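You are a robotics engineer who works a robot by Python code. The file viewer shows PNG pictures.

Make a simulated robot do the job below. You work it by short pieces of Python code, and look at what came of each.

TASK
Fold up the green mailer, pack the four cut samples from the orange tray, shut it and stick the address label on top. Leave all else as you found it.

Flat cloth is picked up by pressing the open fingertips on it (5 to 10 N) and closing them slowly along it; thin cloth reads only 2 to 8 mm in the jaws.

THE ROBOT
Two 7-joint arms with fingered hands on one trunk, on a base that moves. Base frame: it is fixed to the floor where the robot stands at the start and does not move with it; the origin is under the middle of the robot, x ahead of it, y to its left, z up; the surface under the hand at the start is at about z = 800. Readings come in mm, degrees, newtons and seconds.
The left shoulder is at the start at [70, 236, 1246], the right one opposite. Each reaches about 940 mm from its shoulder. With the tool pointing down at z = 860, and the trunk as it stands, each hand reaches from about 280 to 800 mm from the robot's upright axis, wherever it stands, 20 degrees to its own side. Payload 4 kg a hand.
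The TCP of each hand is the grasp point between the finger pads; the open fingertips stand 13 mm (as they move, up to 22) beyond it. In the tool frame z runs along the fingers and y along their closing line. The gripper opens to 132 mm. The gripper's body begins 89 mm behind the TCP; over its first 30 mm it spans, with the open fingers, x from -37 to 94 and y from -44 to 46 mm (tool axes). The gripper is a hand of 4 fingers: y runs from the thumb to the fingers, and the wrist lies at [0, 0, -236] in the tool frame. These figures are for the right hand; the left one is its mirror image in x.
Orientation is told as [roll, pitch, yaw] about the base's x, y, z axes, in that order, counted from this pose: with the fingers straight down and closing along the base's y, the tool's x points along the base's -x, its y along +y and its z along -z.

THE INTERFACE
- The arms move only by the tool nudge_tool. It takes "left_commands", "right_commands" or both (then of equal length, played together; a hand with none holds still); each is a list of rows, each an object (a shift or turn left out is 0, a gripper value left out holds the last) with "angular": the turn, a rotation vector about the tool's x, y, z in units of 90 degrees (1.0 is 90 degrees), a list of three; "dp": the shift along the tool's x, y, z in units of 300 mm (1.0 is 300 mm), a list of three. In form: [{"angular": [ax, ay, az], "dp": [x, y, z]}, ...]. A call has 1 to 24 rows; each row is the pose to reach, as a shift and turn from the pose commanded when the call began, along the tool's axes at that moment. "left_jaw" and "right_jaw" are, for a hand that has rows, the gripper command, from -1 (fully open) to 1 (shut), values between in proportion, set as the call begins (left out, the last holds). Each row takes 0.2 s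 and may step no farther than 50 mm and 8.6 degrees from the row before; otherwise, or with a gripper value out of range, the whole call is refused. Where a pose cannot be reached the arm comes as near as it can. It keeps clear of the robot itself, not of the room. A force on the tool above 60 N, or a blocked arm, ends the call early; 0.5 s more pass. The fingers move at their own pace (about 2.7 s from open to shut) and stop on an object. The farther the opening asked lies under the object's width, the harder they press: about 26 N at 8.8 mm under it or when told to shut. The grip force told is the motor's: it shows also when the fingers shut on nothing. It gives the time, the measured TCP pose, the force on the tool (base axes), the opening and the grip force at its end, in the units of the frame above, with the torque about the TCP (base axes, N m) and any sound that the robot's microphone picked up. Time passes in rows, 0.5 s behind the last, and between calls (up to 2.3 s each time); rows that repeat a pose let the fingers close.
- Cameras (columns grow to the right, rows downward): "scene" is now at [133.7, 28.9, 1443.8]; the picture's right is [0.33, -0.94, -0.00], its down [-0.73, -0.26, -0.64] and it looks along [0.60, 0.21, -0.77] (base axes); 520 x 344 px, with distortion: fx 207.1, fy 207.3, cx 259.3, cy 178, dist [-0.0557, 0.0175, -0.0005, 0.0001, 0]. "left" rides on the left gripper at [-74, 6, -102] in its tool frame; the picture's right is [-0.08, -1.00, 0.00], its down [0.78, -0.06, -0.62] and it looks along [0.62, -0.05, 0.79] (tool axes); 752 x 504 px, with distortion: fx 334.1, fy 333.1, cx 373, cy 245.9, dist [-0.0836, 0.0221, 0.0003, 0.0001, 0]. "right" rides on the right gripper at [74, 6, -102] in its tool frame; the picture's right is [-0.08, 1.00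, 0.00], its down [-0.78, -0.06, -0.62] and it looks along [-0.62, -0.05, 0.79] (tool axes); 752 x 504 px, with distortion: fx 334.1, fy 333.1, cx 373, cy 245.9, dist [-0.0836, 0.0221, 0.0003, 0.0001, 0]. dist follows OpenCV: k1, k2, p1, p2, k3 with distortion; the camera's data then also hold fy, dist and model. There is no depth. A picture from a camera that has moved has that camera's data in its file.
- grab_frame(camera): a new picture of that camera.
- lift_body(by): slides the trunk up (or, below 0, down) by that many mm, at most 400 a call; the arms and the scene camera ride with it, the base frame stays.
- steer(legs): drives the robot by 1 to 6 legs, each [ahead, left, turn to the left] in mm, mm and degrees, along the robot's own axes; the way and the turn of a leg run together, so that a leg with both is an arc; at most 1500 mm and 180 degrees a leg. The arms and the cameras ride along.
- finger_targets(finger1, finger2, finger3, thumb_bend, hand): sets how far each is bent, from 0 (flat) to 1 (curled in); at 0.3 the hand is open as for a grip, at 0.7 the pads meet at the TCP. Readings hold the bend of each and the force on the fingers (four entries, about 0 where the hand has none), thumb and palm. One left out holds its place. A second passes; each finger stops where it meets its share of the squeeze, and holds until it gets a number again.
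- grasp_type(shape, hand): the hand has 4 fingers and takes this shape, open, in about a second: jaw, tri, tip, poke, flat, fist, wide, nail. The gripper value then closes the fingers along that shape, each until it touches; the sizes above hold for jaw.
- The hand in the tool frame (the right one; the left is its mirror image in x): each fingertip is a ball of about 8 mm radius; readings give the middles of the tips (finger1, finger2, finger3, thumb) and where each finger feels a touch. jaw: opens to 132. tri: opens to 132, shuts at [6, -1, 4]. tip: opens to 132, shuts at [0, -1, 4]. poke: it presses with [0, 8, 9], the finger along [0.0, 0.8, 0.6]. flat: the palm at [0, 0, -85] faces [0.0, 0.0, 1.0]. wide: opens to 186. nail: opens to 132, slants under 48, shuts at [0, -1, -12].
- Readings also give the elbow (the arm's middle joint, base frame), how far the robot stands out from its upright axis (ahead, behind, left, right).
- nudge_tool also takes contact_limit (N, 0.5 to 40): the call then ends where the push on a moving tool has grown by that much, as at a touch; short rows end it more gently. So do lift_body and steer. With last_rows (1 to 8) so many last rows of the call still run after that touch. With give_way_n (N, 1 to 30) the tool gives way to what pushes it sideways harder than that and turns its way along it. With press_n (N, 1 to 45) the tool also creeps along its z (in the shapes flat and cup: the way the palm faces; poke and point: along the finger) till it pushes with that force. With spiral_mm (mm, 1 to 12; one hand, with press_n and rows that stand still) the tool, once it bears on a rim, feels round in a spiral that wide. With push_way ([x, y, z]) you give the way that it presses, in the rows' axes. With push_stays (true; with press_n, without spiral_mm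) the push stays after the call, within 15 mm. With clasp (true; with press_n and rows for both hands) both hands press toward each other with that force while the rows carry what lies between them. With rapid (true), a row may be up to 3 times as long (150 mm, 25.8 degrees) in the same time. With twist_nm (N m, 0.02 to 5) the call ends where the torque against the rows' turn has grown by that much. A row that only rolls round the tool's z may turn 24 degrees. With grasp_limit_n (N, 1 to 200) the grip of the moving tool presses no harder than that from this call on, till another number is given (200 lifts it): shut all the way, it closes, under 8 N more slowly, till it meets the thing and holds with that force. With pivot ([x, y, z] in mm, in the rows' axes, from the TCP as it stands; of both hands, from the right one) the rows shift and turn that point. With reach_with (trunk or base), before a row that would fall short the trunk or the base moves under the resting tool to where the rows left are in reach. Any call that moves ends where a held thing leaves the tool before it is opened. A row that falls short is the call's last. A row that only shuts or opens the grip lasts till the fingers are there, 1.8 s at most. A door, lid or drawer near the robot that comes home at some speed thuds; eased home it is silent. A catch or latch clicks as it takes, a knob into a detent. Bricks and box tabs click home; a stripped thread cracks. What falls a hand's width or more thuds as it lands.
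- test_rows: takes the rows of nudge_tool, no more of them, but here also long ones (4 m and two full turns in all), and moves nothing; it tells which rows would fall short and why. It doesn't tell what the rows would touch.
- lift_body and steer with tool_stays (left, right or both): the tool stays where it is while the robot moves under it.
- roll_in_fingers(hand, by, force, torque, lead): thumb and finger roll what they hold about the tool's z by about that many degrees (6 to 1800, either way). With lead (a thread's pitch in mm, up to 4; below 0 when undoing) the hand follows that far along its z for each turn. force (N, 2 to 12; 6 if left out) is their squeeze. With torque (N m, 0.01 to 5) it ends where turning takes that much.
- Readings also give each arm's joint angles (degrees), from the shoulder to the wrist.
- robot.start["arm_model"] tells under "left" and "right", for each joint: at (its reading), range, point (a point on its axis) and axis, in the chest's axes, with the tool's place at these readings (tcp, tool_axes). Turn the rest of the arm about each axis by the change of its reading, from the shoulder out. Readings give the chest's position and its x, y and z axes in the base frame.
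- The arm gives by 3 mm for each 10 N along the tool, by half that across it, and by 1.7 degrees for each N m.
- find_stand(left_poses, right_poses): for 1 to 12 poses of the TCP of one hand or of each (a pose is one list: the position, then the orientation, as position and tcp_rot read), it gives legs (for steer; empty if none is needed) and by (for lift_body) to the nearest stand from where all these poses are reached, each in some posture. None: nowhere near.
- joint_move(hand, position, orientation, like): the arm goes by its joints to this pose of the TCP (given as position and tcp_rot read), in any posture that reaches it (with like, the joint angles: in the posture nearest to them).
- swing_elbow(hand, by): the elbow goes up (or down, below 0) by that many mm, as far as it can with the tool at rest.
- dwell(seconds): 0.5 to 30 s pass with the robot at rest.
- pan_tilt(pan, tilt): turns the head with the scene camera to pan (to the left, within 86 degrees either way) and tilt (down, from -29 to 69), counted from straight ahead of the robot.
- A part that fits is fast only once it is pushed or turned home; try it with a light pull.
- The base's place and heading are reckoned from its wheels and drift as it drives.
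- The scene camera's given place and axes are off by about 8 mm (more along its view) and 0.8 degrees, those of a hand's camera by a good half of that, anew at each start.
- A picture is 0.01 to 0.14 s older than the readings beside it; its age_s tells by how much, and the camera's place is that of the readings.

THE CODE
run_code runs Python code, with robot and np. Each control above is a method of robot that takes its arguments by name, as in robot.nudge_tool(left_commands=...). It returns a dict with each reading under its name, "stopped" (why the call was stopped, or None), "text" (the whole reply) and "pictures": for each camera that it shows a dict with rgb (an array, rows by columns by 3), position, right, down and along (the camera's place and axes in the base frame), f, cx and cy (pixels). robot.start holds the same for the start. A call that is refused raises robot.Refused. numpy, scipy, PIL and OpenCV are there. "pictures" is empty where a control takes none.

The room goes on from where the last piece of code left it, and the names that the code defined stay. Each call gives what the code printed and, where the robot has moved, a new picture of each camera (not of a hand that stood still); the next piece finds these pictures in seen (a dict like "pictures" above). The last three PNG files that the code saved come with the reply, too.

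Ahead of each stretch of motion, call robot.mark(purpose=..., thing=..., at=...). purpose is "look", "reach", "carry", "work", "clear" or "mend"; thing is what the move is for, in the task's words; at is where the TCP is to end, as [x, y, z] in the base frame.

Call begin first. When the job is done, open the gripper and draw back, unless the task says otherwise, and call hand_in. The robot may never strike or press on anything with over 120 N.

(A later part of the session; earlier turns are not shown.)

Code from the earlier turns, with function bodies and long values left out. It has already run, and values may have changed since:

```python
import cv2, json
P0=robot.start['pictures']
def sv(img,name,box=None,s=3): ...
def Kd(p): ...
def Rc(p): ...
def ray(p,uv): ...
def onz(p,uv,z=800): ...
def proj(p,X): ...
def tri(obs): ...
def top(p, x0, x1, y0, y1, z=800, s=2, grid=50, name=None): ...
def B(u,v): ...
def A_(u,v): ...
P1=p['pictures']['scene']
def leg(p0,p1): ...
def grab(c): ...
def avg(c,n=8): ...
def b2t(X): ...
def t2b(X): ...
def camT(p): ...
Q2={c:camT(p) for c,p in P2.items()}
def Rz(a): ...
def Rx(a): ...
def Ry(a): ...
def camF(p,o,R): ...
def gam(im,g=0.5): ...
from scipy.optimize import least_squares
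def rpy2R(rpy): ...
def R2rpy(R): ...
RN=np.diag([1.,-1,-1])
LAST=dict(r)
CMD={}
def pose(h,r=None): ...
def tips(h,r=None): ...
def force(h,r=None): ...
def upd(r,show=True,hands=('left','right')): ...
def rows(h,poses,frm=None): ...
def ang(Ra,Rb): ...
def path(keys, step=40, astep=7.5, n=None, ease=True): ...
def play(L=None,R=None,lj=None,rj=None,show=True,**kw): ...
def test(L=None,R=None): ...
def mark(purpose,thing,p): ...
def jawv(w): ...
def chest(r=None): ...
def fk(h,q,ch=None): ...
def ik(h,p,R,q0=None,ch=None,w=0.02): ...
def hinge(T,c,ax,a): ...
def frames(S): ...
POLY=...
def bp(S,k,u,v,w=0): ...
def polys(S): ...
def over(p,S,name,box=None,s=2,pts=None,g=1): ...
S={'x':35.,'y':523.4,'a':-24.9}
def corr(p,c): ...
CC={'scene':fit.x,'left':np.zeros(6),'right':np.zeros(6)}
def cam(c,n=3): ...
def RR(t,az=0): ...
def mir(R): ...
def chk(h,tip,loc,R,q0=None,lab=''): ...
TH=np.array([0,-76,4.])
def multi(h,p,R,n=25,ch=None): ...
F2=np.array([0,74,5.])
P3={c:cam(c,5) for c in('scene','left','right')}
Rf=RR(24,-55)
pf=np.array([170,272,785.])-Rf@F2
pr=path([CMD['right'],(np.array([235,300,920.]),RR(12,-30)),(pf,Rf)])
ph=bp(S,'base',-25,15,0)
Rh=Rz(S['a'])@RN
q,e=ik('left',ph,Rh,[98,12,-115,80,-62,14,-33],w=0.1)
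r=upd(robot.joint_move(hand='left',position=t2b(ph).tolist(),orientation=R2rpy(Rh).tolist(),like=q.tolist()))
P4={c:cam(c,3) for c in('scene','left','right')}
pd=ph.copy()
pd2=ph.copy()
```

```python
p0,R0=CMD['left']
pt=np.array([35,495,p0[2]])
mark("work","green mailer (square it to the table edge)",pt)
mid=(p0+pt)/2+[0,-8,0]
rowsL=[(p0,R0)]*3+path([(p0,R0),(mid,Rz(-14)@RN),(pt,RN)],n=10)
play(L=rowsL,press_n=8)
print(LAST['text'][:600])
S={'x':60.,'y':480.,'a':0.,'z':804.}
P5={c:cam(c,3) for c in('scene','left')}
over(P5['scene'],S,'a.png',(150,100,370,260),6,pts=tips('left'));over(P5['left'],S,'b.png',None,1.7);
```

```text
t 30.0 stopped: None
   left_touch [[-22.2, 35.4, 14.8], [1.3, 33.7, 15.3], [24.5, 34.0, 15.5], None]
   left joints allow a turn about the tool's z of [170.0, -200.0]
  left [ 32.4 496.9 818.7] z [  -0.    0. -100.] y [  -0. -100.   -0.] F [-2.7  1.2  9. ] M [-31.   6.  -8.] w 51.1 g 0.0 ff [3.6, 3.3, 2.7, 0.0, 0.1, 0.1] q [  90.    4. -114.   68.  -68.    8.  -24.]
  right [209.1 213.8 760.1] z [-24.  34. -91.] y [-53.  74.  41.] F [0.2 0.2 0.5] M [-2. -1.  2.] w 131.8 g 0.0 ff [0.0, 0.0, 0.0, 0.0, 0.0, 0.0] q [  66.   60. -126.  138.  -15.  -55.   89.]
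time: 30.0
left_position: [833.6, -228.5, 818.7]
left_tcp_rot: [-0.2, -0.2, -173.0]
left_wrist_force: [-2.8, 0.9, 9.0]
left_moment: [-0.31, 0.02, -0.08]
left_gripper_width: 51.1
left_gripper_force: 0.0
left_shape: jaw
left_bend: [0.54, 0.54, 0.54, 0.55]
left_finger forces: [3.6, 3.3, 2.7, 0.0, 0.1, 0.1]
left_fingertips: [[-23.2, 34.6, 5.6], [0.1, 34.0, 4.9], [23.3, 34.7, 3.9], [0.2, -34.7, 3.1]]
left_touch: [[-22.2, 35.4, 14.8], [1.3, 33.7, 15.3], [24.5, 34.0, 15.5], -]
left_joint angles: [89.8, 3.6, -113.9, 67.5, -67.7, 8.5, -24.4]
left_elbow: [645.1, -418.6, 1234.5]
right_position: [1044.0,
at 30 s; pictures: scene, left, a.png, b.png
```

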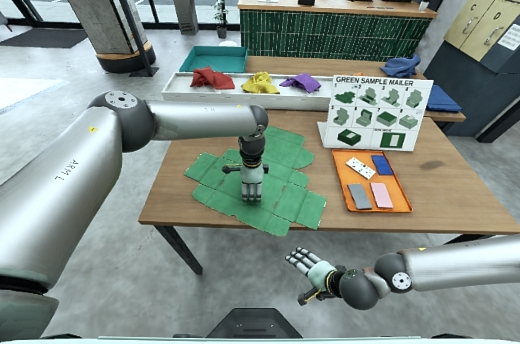

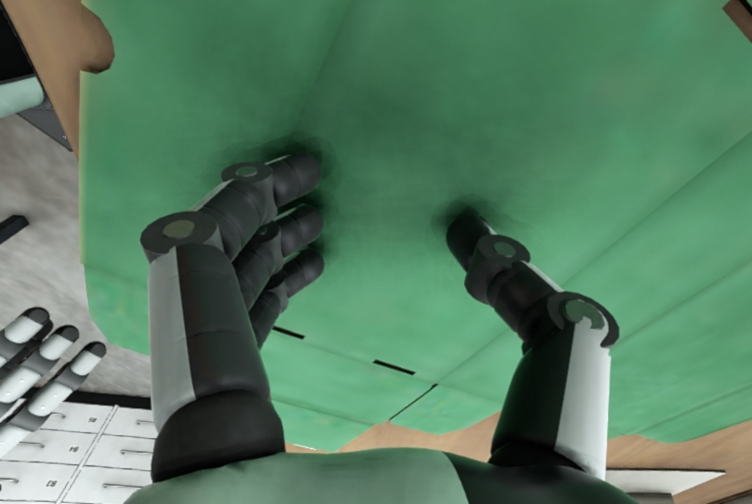

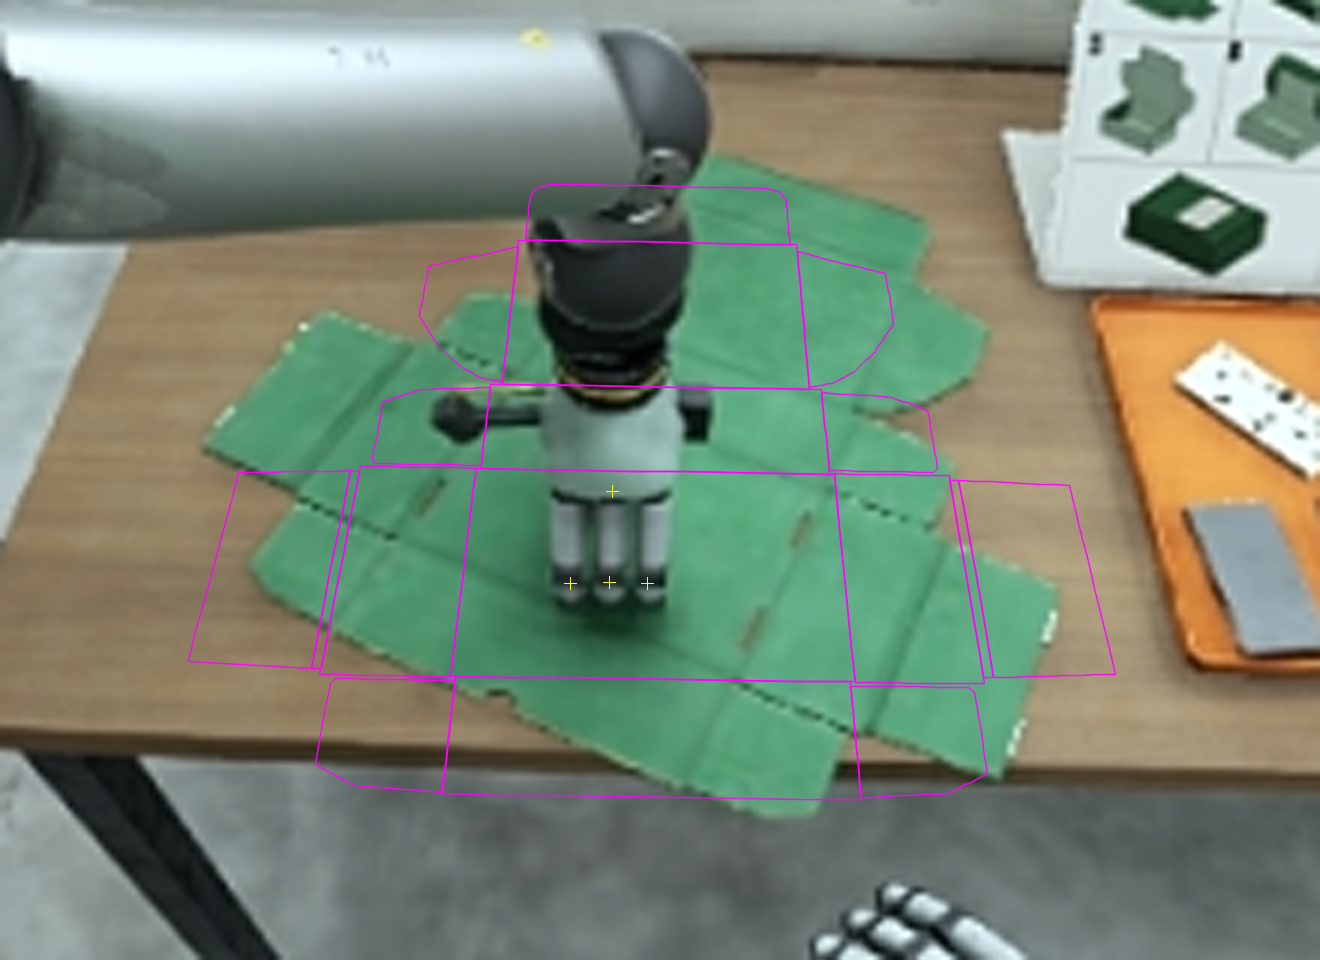

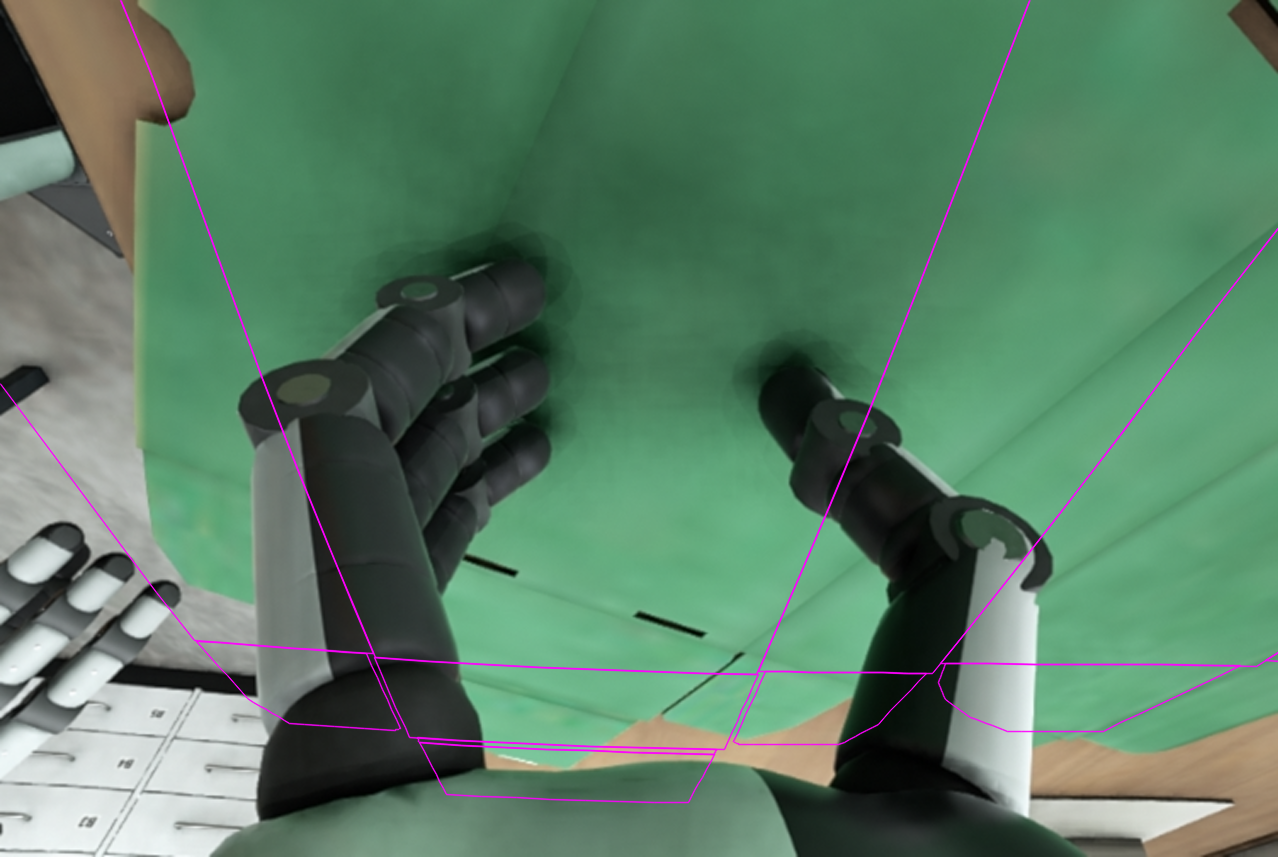

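```python
S={'x':35.,'y':523.4,'a':-24.9,'z':803.5}
over(P5['left'],S,'a.png',None,1.5)
p0,R0=CMD['left']
ph=bp(S,'base',-25,5,0);ph[2]=826
mark("mend","green mailer's base",[ph[0],ph[1],817])
play(L=path([(p0,R0),(p0+[-2,8,10],Rz(-4)@RN),(ph,Rh)],n=8),lj=-1)
pd=ph.copy();pd[2]=812
play(L=path([CMD['left'],(pd,Rh)],n=5,ease=False),contact_limit=3)
print(np.array(LAST['left_fingertips']))
```

```text
t 32.0 stopped: None
   left joints allow a turn about the tool's z of [140.0, -240.0]
  left [ 18.4 536.5 820.2] z [   0.    0. -100.] y [-42. -91.  -0.] F [0.6 0.1 0.4] M [-0. -3. -3.] w 132.0 g 0.0 ff [0.1, 0.1, 0.0, 0.0, 0.0, 0.1] q [  92.    0. -122.   59.  -63.   17.  -53.]
  right [209.4 214.2 760. ] z [-24.  34. -91.] y [-53.  74.  41.] F [-0.6  0.6 -1.1] M [-2. -2.  1.] w 131.8 g 0.0 ff [0.0, 0.1, 0.0, 0.0, 0.0, 0.0] q [  66.   60. -126.  138.  -15.  -55.   89.]
t 33.2 stopped: stopped in row 3 (left hand): the force on the tool changed by as much as was asked; the commanded pose now lies on the row's line, as far along as the tool got
   left_touch [None, None, [23.2, 73.9, 12.8], None]
   left joints allow a turn about the tool's z of [140.0, -240.0]
   stopped in row 3 (left hand) the force on the tool changed by as much as was asked; the commanded pose now lies on the row's line, as far along as the tool got
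  left [ 17.  536.3 817.1] z [   0.    0. -100.] y [-42. -91.  -0.] F [1.1 1.2 1.1] M [-9.  0.  0.] w 130.7 g 0.0 ff [0.3, 0.4, 0.5, 0.1, 0.0, 0.0] q [  92.    0. -122.   58.  -63.   17.  -53.]
  right [209.4 214.2 759.8] z [-23.  33. -91.] y [-53.  74.  41.] F [0.3 0.1 0.6] M [ 1. -0.  1.] w 131.8 g 0.0 ff [0.0, 0.0, 0.0, 0.0, 0.1, 0.0] q [  66.   60. -126.  138.  -15.  -55.   89.]
[[-23.   75.    5.2]
 [ -0.1  74.3   5. ]
 [ 23.2  73.5   5.4]
 [ -0.4 -74.7   3. ]]
at 33 s; pictures: scene, left, a.png
```

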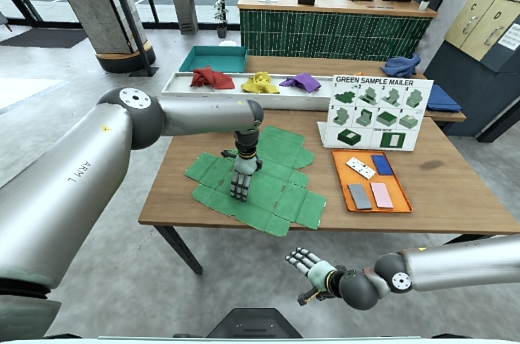

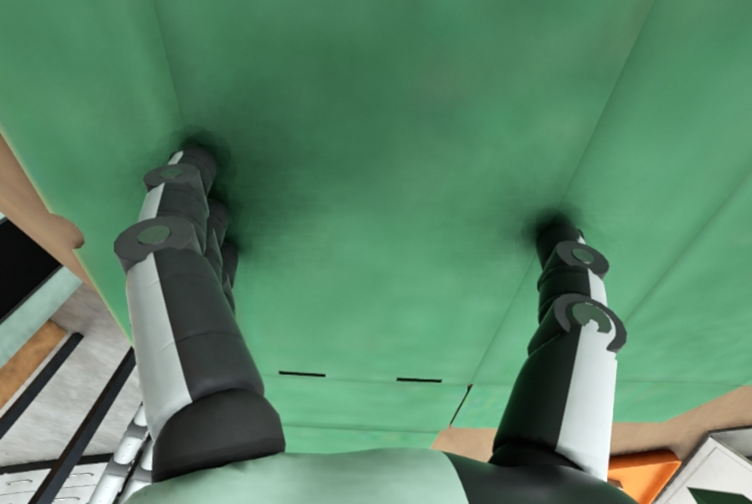

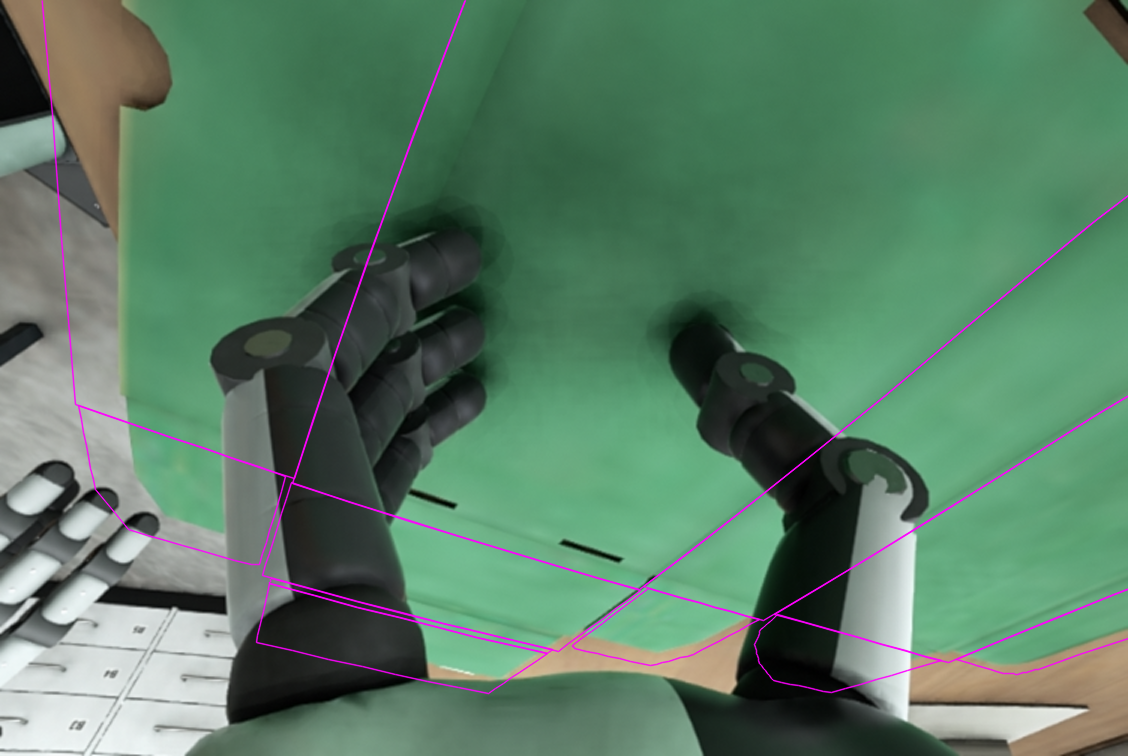

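```python
P6={c:cam(c,3) for c in('scene','left')}
over(P6['left'],S,'a.png',None,1.7,pts=tips('left'));over(P6['scene'],S,'b.png',(150,100,370,260),6,pts=tips('left'));
over(P4['left'],S,'c.png',None,1.7);
print(P6['left']['position'],P5['left']['position'],P4['left']['position'])
```

```text
[-52.  561.4 916.8] [-40.5 490.1 919.6] [-51.3 573.8 996.3]
at 33 s; pictures: a.png, b.png, c.png
```

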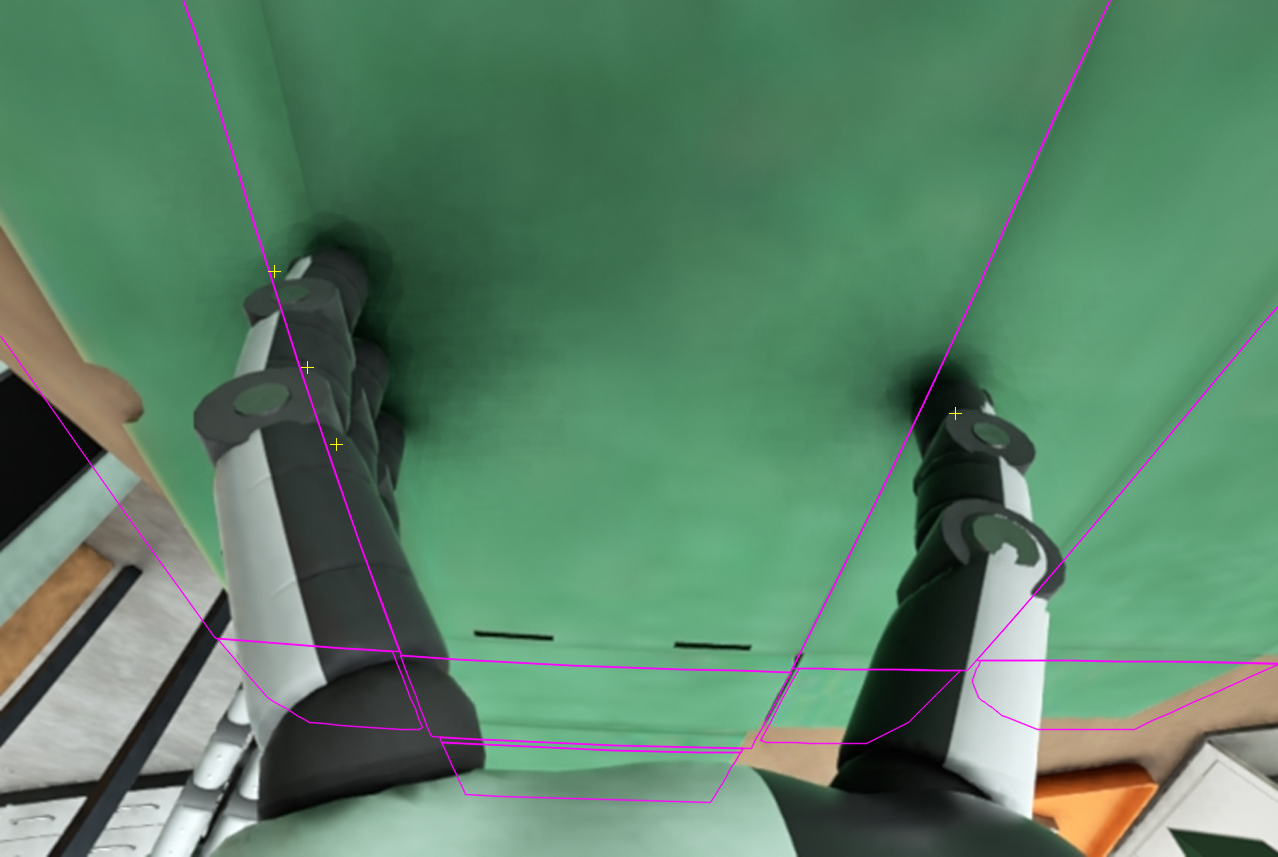

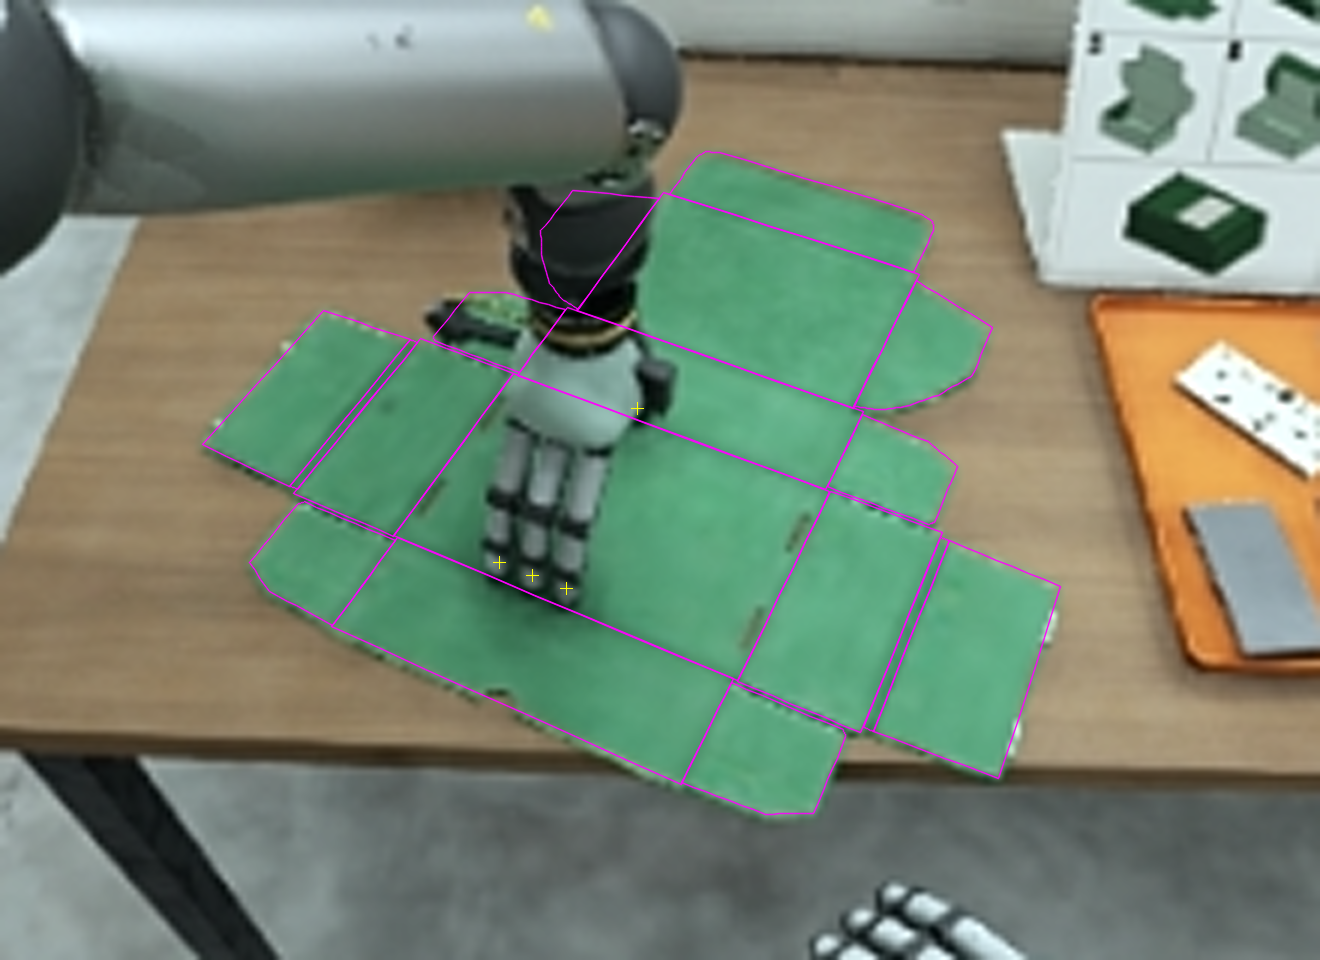

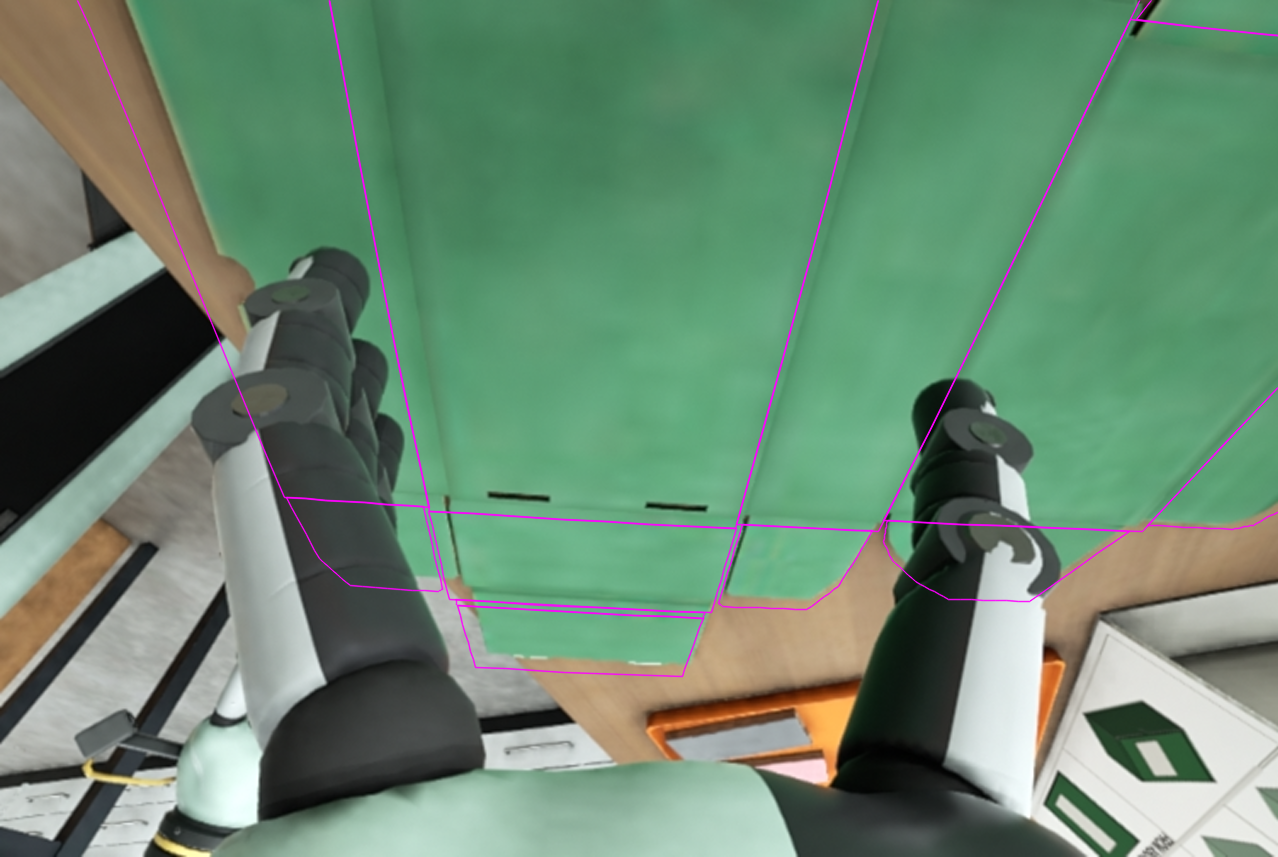

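```python
from scipy.ndimage import map_coordinates, gaussian_filter
def green(im):
    f=im.astype(float);return (f[...,1]-np.maximum(f[...,0],f[...,2]*0.9))/(f.sum(2)/3+25)
def outline():
    E=[]
    for s,n in((1,'R'),(-1,'L')):
        E+=[(n+'i',(s*206,-74),(s*272,-71)),(n+'i',(s*206,74),(s*272,71)),(n+'i',(s*276,-22),(s*276,22))]
        for k,t in(('eB'+n,1),('eF'+n,-1)):
            E+=[(k,(s*189,t*88),(s*189,t*131))]
            E+=[(k,(s*186,t*136.5),(s*168,t*145.5))]
        E+=[('eF'+n,(s*160,-147.3),(s*120,-149.7)),('F',(s*15,-151),(s*112,-151)),('w'+n,(s*174.5,224),(s*174.5,269)),('w'+n,(s*170,274.6),(s*114,294)),('tuck',(s*103,310),(s*103,355))]
    E+=[('tuck',(-85,372),(85,372))]
    return E
EDG=outline()
def edge_obs(p,S,rng_px=14,E=None,d=8):
    g=gaussian_filter(green(p['rgb']),0.6);lum=p['rgb'].astype(float).mean(2);F=frames(S);out=[]
    H,W_=g.shape
    for k,a,b in (E or EDG):
        a=np.array(a,float);b=np.array(b,float);L=np.linalg.norm(b-a);t=(b-a)/L;nrm=np.array([t[1],-t[0]])
        c=np.mean(POLY[k],0)
        if nrm@(a-c)<0:nrm=-nrm
        for s_ in np.linspace(0,L,max(2,int(L/d))):
            m=a+t*s_
            X=np.array([(F[k]@[*x,0,1])[:3] for x in(m,m+t,m+nrm)]);uv=proj(p,X)
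            tt=uv[1]-uv[0]
            if np.linalg.norm(tt)<1e-3:continue
            tt/=np.linalg.norm(tt);nn=np.array([tt[1],-tt[0]])
            if nn@(uv[2]-uv[0])<0:nn=-nn
            ss=np.arange(-rng_px,rng_px+.1,.25);q=uv[0]+ss[:,None]*nn
            if q.min()<1 or q[:,0].max()>W_-2 or q[:,1].max()>H-2:continue
            v=map_coordinates(g,[q[:,1],q[:,0]],order=1);l=map_coordinates(lum,[q[:,1],q[:,0]],order=1)
            dv=v[:-8]-v[8:];i=int(np.argmax(dv))+4
            if dv[i-4]<0.15 or i<10 or i>len(ss)-11 or v[i-9]<0.2 or v[i+9]>0.05 or l[min(i+16,len(l)-1)]<60:continue
            hi,lo=v[i-9],v[i+9];j=i-9+np.argmax(v[i-9:i+10]<(hi+lo)/2)
            out.append((k,m,q[j]-nn*0.125,nn))
    return out
def edge_res(p,S,ob):
    if not ob:return np.zeros(0)
    F=frames(S);X=np.array([(F[k]@[*m,-0.7,1])[:3] for k,m,_,_ in ob]);uv=proj(p,X)
    return ((uv-np.array([o[2] for o in ob]))*np.array([o[3] for o in ob])).sum(1)
def slot_obs(p,S,rad=30):
    out=[];lum=p['rgb'][...,1].astype(float)
    for su in(-113,113):
        for sv_ in(-41,41):
            uv=proj(p,[bp(S,'base',su,sv_)])[0];x,y=uv.round().astype(int)
            if not(rad<x<lum.shape[1]-rad and rad<y<lum.shape[0]-rad):continue
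            w=lum[y-rad:y+rad,x-rad:x+rad];m=(w<0.6*np.median(w)).astype(np.uint8)
            n,lab,st,ce=cv2.connectedComponentsWithStats(m)
            for i in range(1,n):
                if 25<st[i,4]<400 and st[i,0]>0 and st[i,1]>0 and st[i,0]+st[i,2]<2*rad and st[i,1]+st[i,3]<2*rad and np.linalg.norm(ce[i]-rad)<16: out.append(((su,sv_),ce[i]+[x-rad,y-rad]))
    return out
def uncorr_ok(p): return p
views=[('right',Q2['right'],0),('left',Q2['left'],0),('scene',Q2['scene'],0),('right',P3['right'],1),('left',P3['left'],1),('left',P4['left'],1),('left',P6['left'],1),('scene',camT(avg('scene',6)),1),('right',P0['right'],2),('scene',P0['scene'],2),('scene',P1,2)]
# fingertip silhouettes, in the tool frame
def toolcam(c,p,tp):
    return camF(p,tp[0],tp[1])
TC={'left':toolcam('left',camT(robot.start['pictures']['left']),pose('left',robot.start)),'right':toolcam('right',camT(robot.start['pictures']['right']),pose('right',robot.start))}
def tip_obs(img,cen,a0,a1,r0=10,r1=32):
    l=gaussian_filter(img.astype(float).mean(2),0.6);o=[]
    for a in np.radians(np.linspace(a0,a1,9)):
        ss=np.arange(r0,r1,.25);q=np.array(cen)+ss[:,None]*[np.cos(a),-np.sin(a)]
        v=map_coordinates(l,[q[:,1],q[:,0]],order=1);o.append(q[np.argmax(v[4:]-v[:-4])+2])
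    return np.array(o)
TO=[('left',[-23,74,5],tip_obs(P4['left']['rgb'],(194,167),-5,95)),('left',[0,-76,4],tip_obs(P4['left']['rgb'],(558,243),70,180)),
    ('right',[23,74,5],tip_obs(P4['right']['rgb'],(580,160),100,190)),('right',[0,-76,4],tip_obs(P4['right']['rgb'],(180,243),0,110))]
Ss=[dict(S),dict(S),{'x':795.,'y':-190.,'a':-16.6,'z':803.5}]
x=np.zeros(18+9);x[12:18]=CC['scene'];idx={'left':0,'right':6,'scene':12}
def SS(x,i): return {'x':Ss[i]['x']+x[18+3*i],'y':Ss[i]['y']+x[19+3*i],'a':Ss[i]['a']+x[20+3*i],'z':803.5}
for it,rp in enumerate((24,10,6)):
    OB=[(edge_obs(corr(p,x[idx[c]:idx[c]+6]),SS(x,i),rp if c!='scene' else 5),slot_obs(corr(p,x[idx[c]:idx[c]+6]),SS(x,i)) if c!='scene' else []) for c,p,i in views]
    def f(x,parts=False):
        o=[]
        for (c,p,i),(eo,so) in zip(views,OB):
            q=corr(p,x[idx[c]:idx[c]+6]);s=SS(x,i)
            o.append(np.r_[edge_res(q,s,eo)/(1.5 if c!='scene' else 0.8),np.ravel([proj(q,[bp(s,'base',*m)])[0]-uv for m,uv in so])/0.5])
        for c,cen,uv in TO:
            q=corr(TC[c],x[idx[c]:idx[c]+6]);d=np.array(cen)-q['position'];D=np.linalg.norm(d)
            o.append((np.arccos(ray(q,uv)@d/D)-np.arcsin(8/D))*334/1.5)
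        o.append(x[:18]/np.array([.5,.5,.5,4,4,6]*2+[.8,.8,.8,6,6,10]))
        return o if parts else np.concatenate(o)
    x=least_squares(f,x,loss='soft_l1').x
    print(x*10);print([(len(a),round(float(np.sqrt(np.mean(a**2))),2)) for a in f(x,True) if len(a)])
for c in idx: CC[c]=x[idx[c]:idx[c]+6].copy()
S=SS(x,1);print(S)
over(corr(P6['left'],CC['left']),S,'a.png',None,1.7,pts=tips('left'));over(corr(P3['right'],CC['right']),S,'b.png',None,1.7);
```

```text
[   5.1    5.2    3.6  -31.7  -12.3 -103.1    3.    -2.9   -0.9    6.3  -22.    25.2   -3.3   -8.5    8.    -9.3  -56.9   -3.4  -22.1   13.3    0.4  -19.    14.2   -0.9
   89.7   22.7    2.3]
[(99, 0.8), (38, 0.53), (131, 0.37), (108, 0.89), (17, 0.4), (40, 0.51), (15, 0.63), (126, 0.39), (122, 0.47), (111, 0.37), (67, 1.37), (9, 0.56), (9, 0.49), (9, 0.25), (9, 0.54), (18, 0.77)]
[   5.1    4.9    3.5  -32.9  -13.  -102.3    3.1   -2.9   -1.2    6.2  -22.2   26.2   -4.1   -9.8    7.8  -28.1  -46.5   10.3  -22.9   14.6    0.2  -19.4   16.1   -1.
   89.9   22.6    1.9]
[(99, 0.35), (40, 0.52), (129, 0.38), (110, 0.89), (18, 0.41), (47, 0.41), (26, 0.71), (125, 0.39), (127, 0.33), (112, 0.29), (111, 0.32), (9, 0.52), (9, 0.53), (9, 0.29), (9, 0.51), (18, 0.78)]
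[   5.     4.8    3.5  -33.1  -12.9 -102.5    3.2   -3.    -1.1    6.2  -22.1   27.    -4.1   -9.8    7.9  -27.7  -46.7   10.5  -22.6   15.4    0.3  -19.3   16.3   -0.9
   90.9   23.5    2. ]
[(99, 0.37), (40, 0.53), (127, 0.39), (111, 0.89), (19, 0.42), (47, 0.4), (26, 0.71), (125, 0.38), (127, 0.33), (112, 0.26), (110, 0.32), (9, 0.53), (9, 0.54), (9, 0.3), (9, 0.47), (18, 0.78)]
{'x': np.float64(33.06584081414091), 'y': np.float64(525.0339822405383), 'a': np.float64(-24.99327668083938), 'z': 803.5}
at 33 s; pictures: a.png, b.png
```

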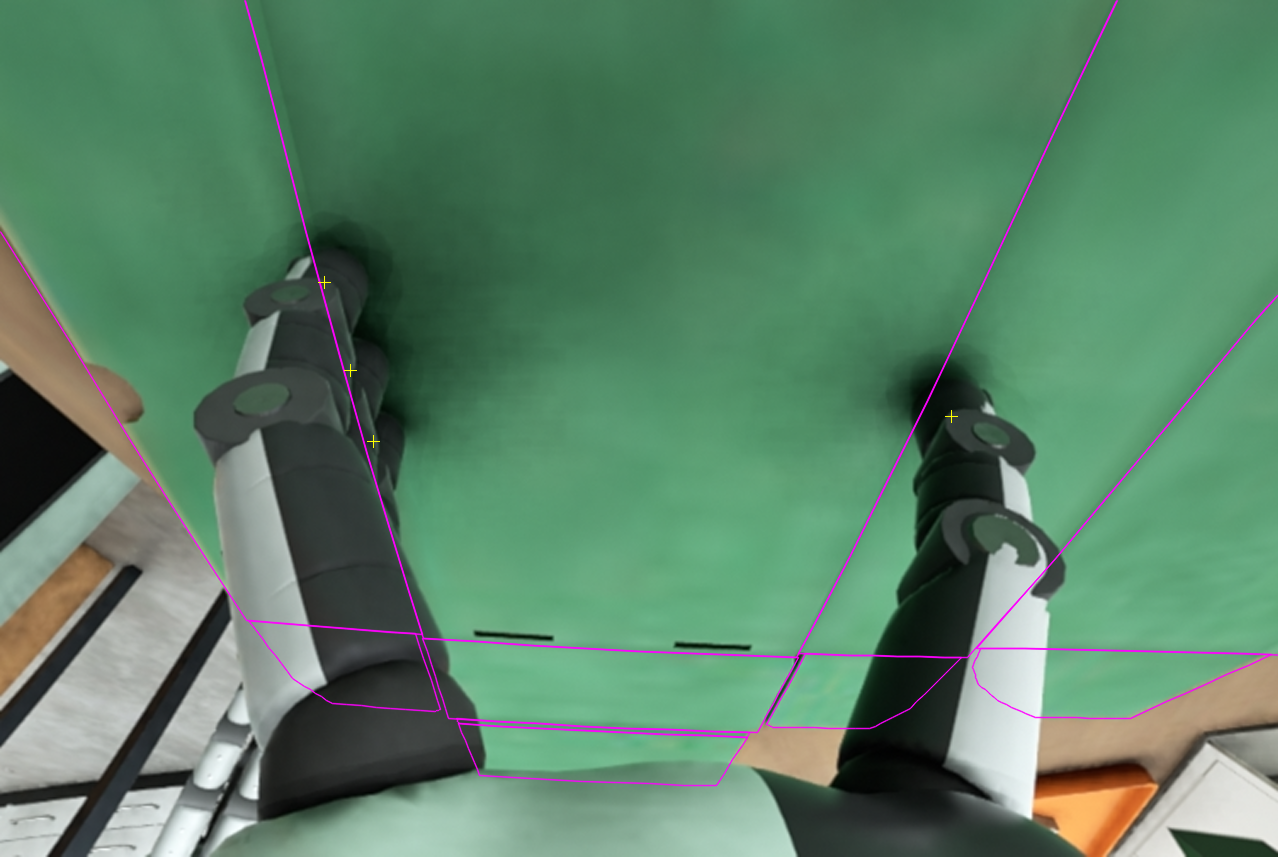

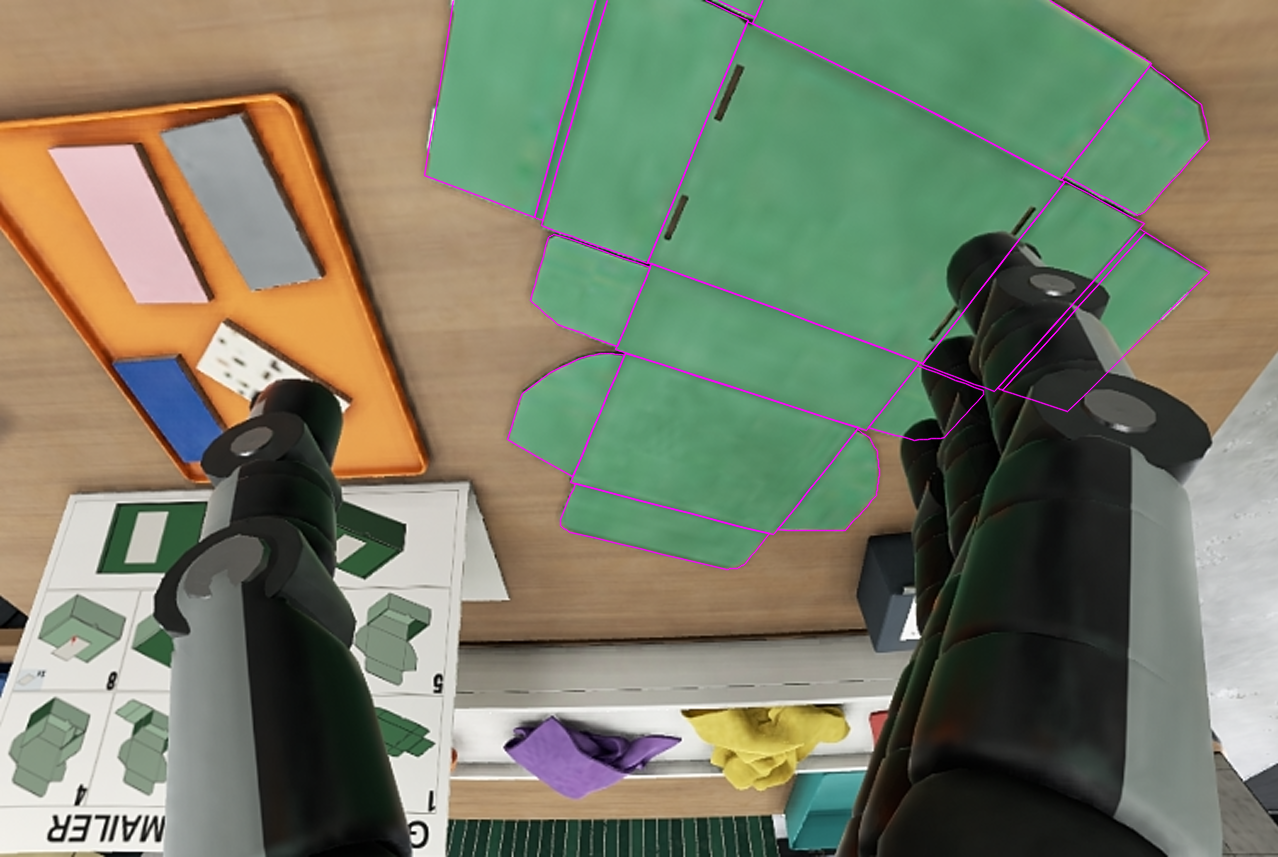

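```python
def fitpose(Ps,S,keys=('x','y','a'),rp=(10,5),E=None):
    S=dict(S)
    for r_ in rp:
        OB=[edge_obs(p,S,r_ if p['f']>300 else max(4,r_//2),E) for p in Ps]
        def f(x):
            s=dict(S);s.update(zip(keys,x));return np.concatenate([edge_res(p,s,o) for p,o in zip(Ps,OB)])
        z=least_squares(f,[S.get(k,0.) for k in keys],loss='soft_l1');S.update(zip(keys,[round(float(v),1) for v in z.x]))
    print('fit',{k:S[k] for k in keys},[len(o) for o in OB],'rms %.2f'%np.sqrt(np.mean(z.fun**2)));return S
p0,R0=CMD['left']
pt=np.array([41,483,p0[2]])
mark("work","green mailer (square it to the table edge)",pt)
mid=(p0+pt)/2+[0,-8,0]
play(L=[(p0,R0)]*2+path([(p0,R0),(mid,Rz(-14)@RN),(pt,RN)],n=10),press_n=7)
S={'x':60.,'y':480.,'a':0.,'z':803.5}
P7={c:cam(c,3) for c in('scene','left')}
over(P7['scene'],S,'a.png',(150,100,370,260),6,pts=tips('left'));over(P7['left'],S,'b.png',None,1.7);
```

```text
t 36.1 stopped: None
   left_touch [[-23.5, 73.5, 12.0], [-0.3, 73.8, 11.6], [22.6, 73.5, 11.5], [-0.2, -76.0, 13.5]]
   left joints allow a turn about the tool's z of [170.0, -200.0]
  left [ 42.3 483.7 815. ] z [  -0.   -0. -100.] y [  -1. -100.    0.] F [-0.4  1.8  6.2] M [ -5.  -3. -22.] w 131.9 g 0.1 ff [1.0, 1.2, 1.3, 0.0, 2.6, 0.0] q [  89.    4. -112.   70.  -68.    7.  -23.]
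  right [209.6 214.  759.9] z [-23.  34. -91.] y [-53.  75.  41.] F [-0.3 -0.2  0.1] M [0. 3. 0.] w 131.8 g 0.0 ff [0.0, 0.0, 0.1, 0.1, 0.0, 0.1] q [  66.   60. -126.  138.  -15.  -55.   89.]
at 36 s; pictures: scene, left, a.png, b.png
```

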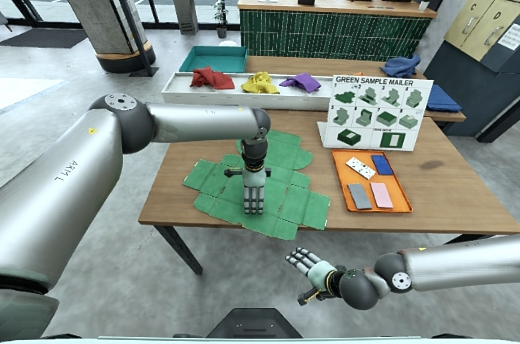

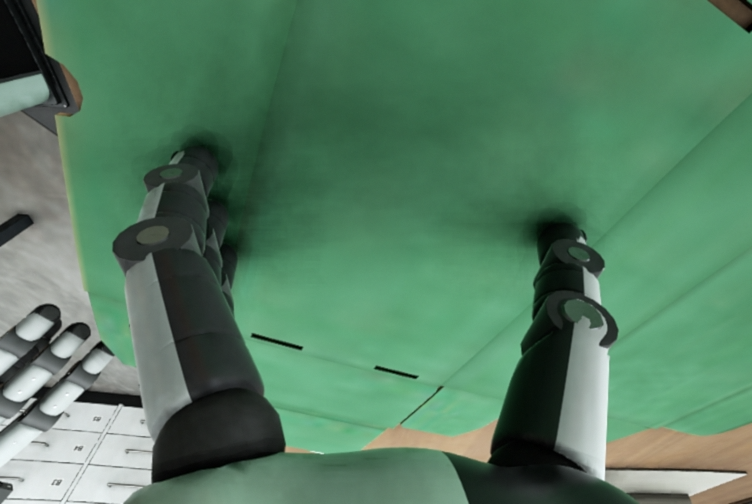

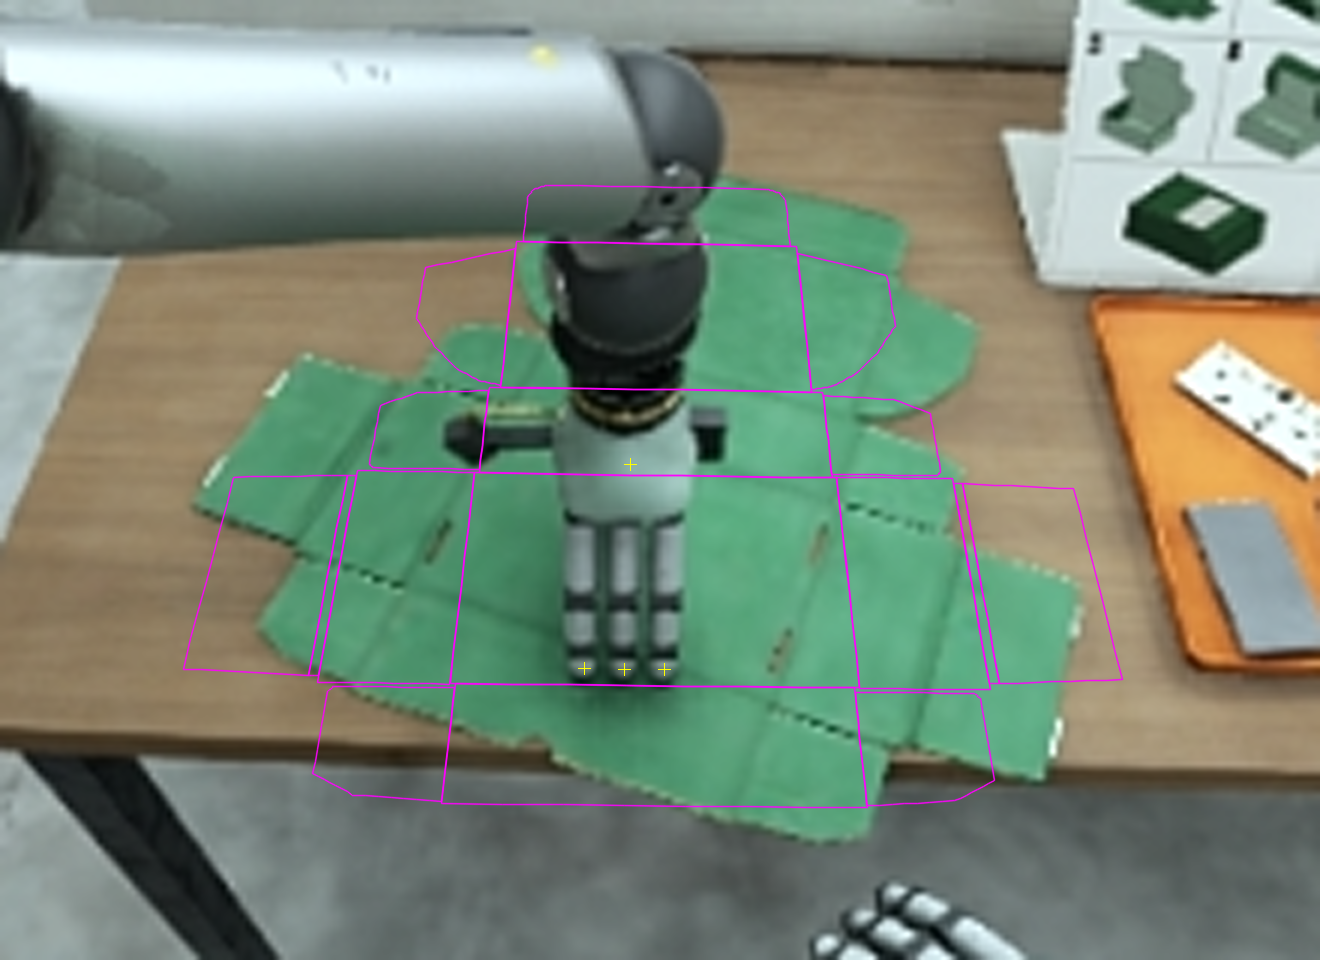

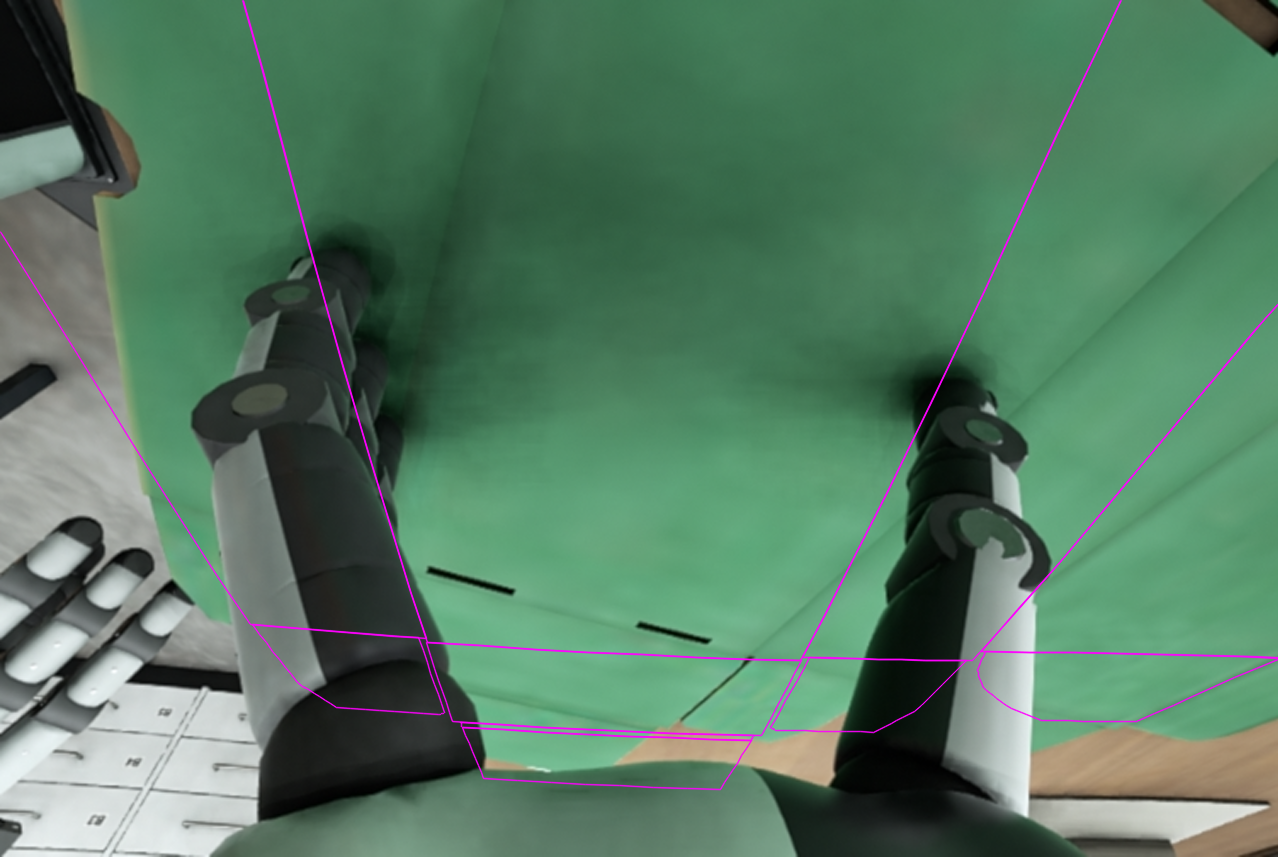

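```python
S=fitpose([P7['scene']],{'x':42.,'y':500.,'a':-18.,'z':803.5},rp=(20,14,8))
S=fitpose([P7['scene'],P7['left']],S)
P7['right']=cam('right')
over(P7['scene'],S,'a.png',(150,100,370,260),6,pts=np.r_[tips('left'),tips('right')]);over(P7['left'],S,'b.png',None,1.7);
top(P7['scene'],-400,700,250,1050,z=801.5,s=1.3,name='c.png');
print(bp(S,'base',116,-151),bp(S,'base',60,-151),bp(S,'base',116,-77),bp(S,'base',189,-135))
```

```text
fit {'x': 42.7, 'y': 501.7, 'a': -19.6} [110] rms 0.29
fit {'x': 42.9, 'y': 501.7, 'a': -19.6} [110, 32] rms 0.28
[101.5 320.5 803.5] [ 48.8 339.3 803.5] [126.3 390.2 803.5] [175.7 311.1 803.5]
at 36 s; pictures: a.png, b.png, c.png
```

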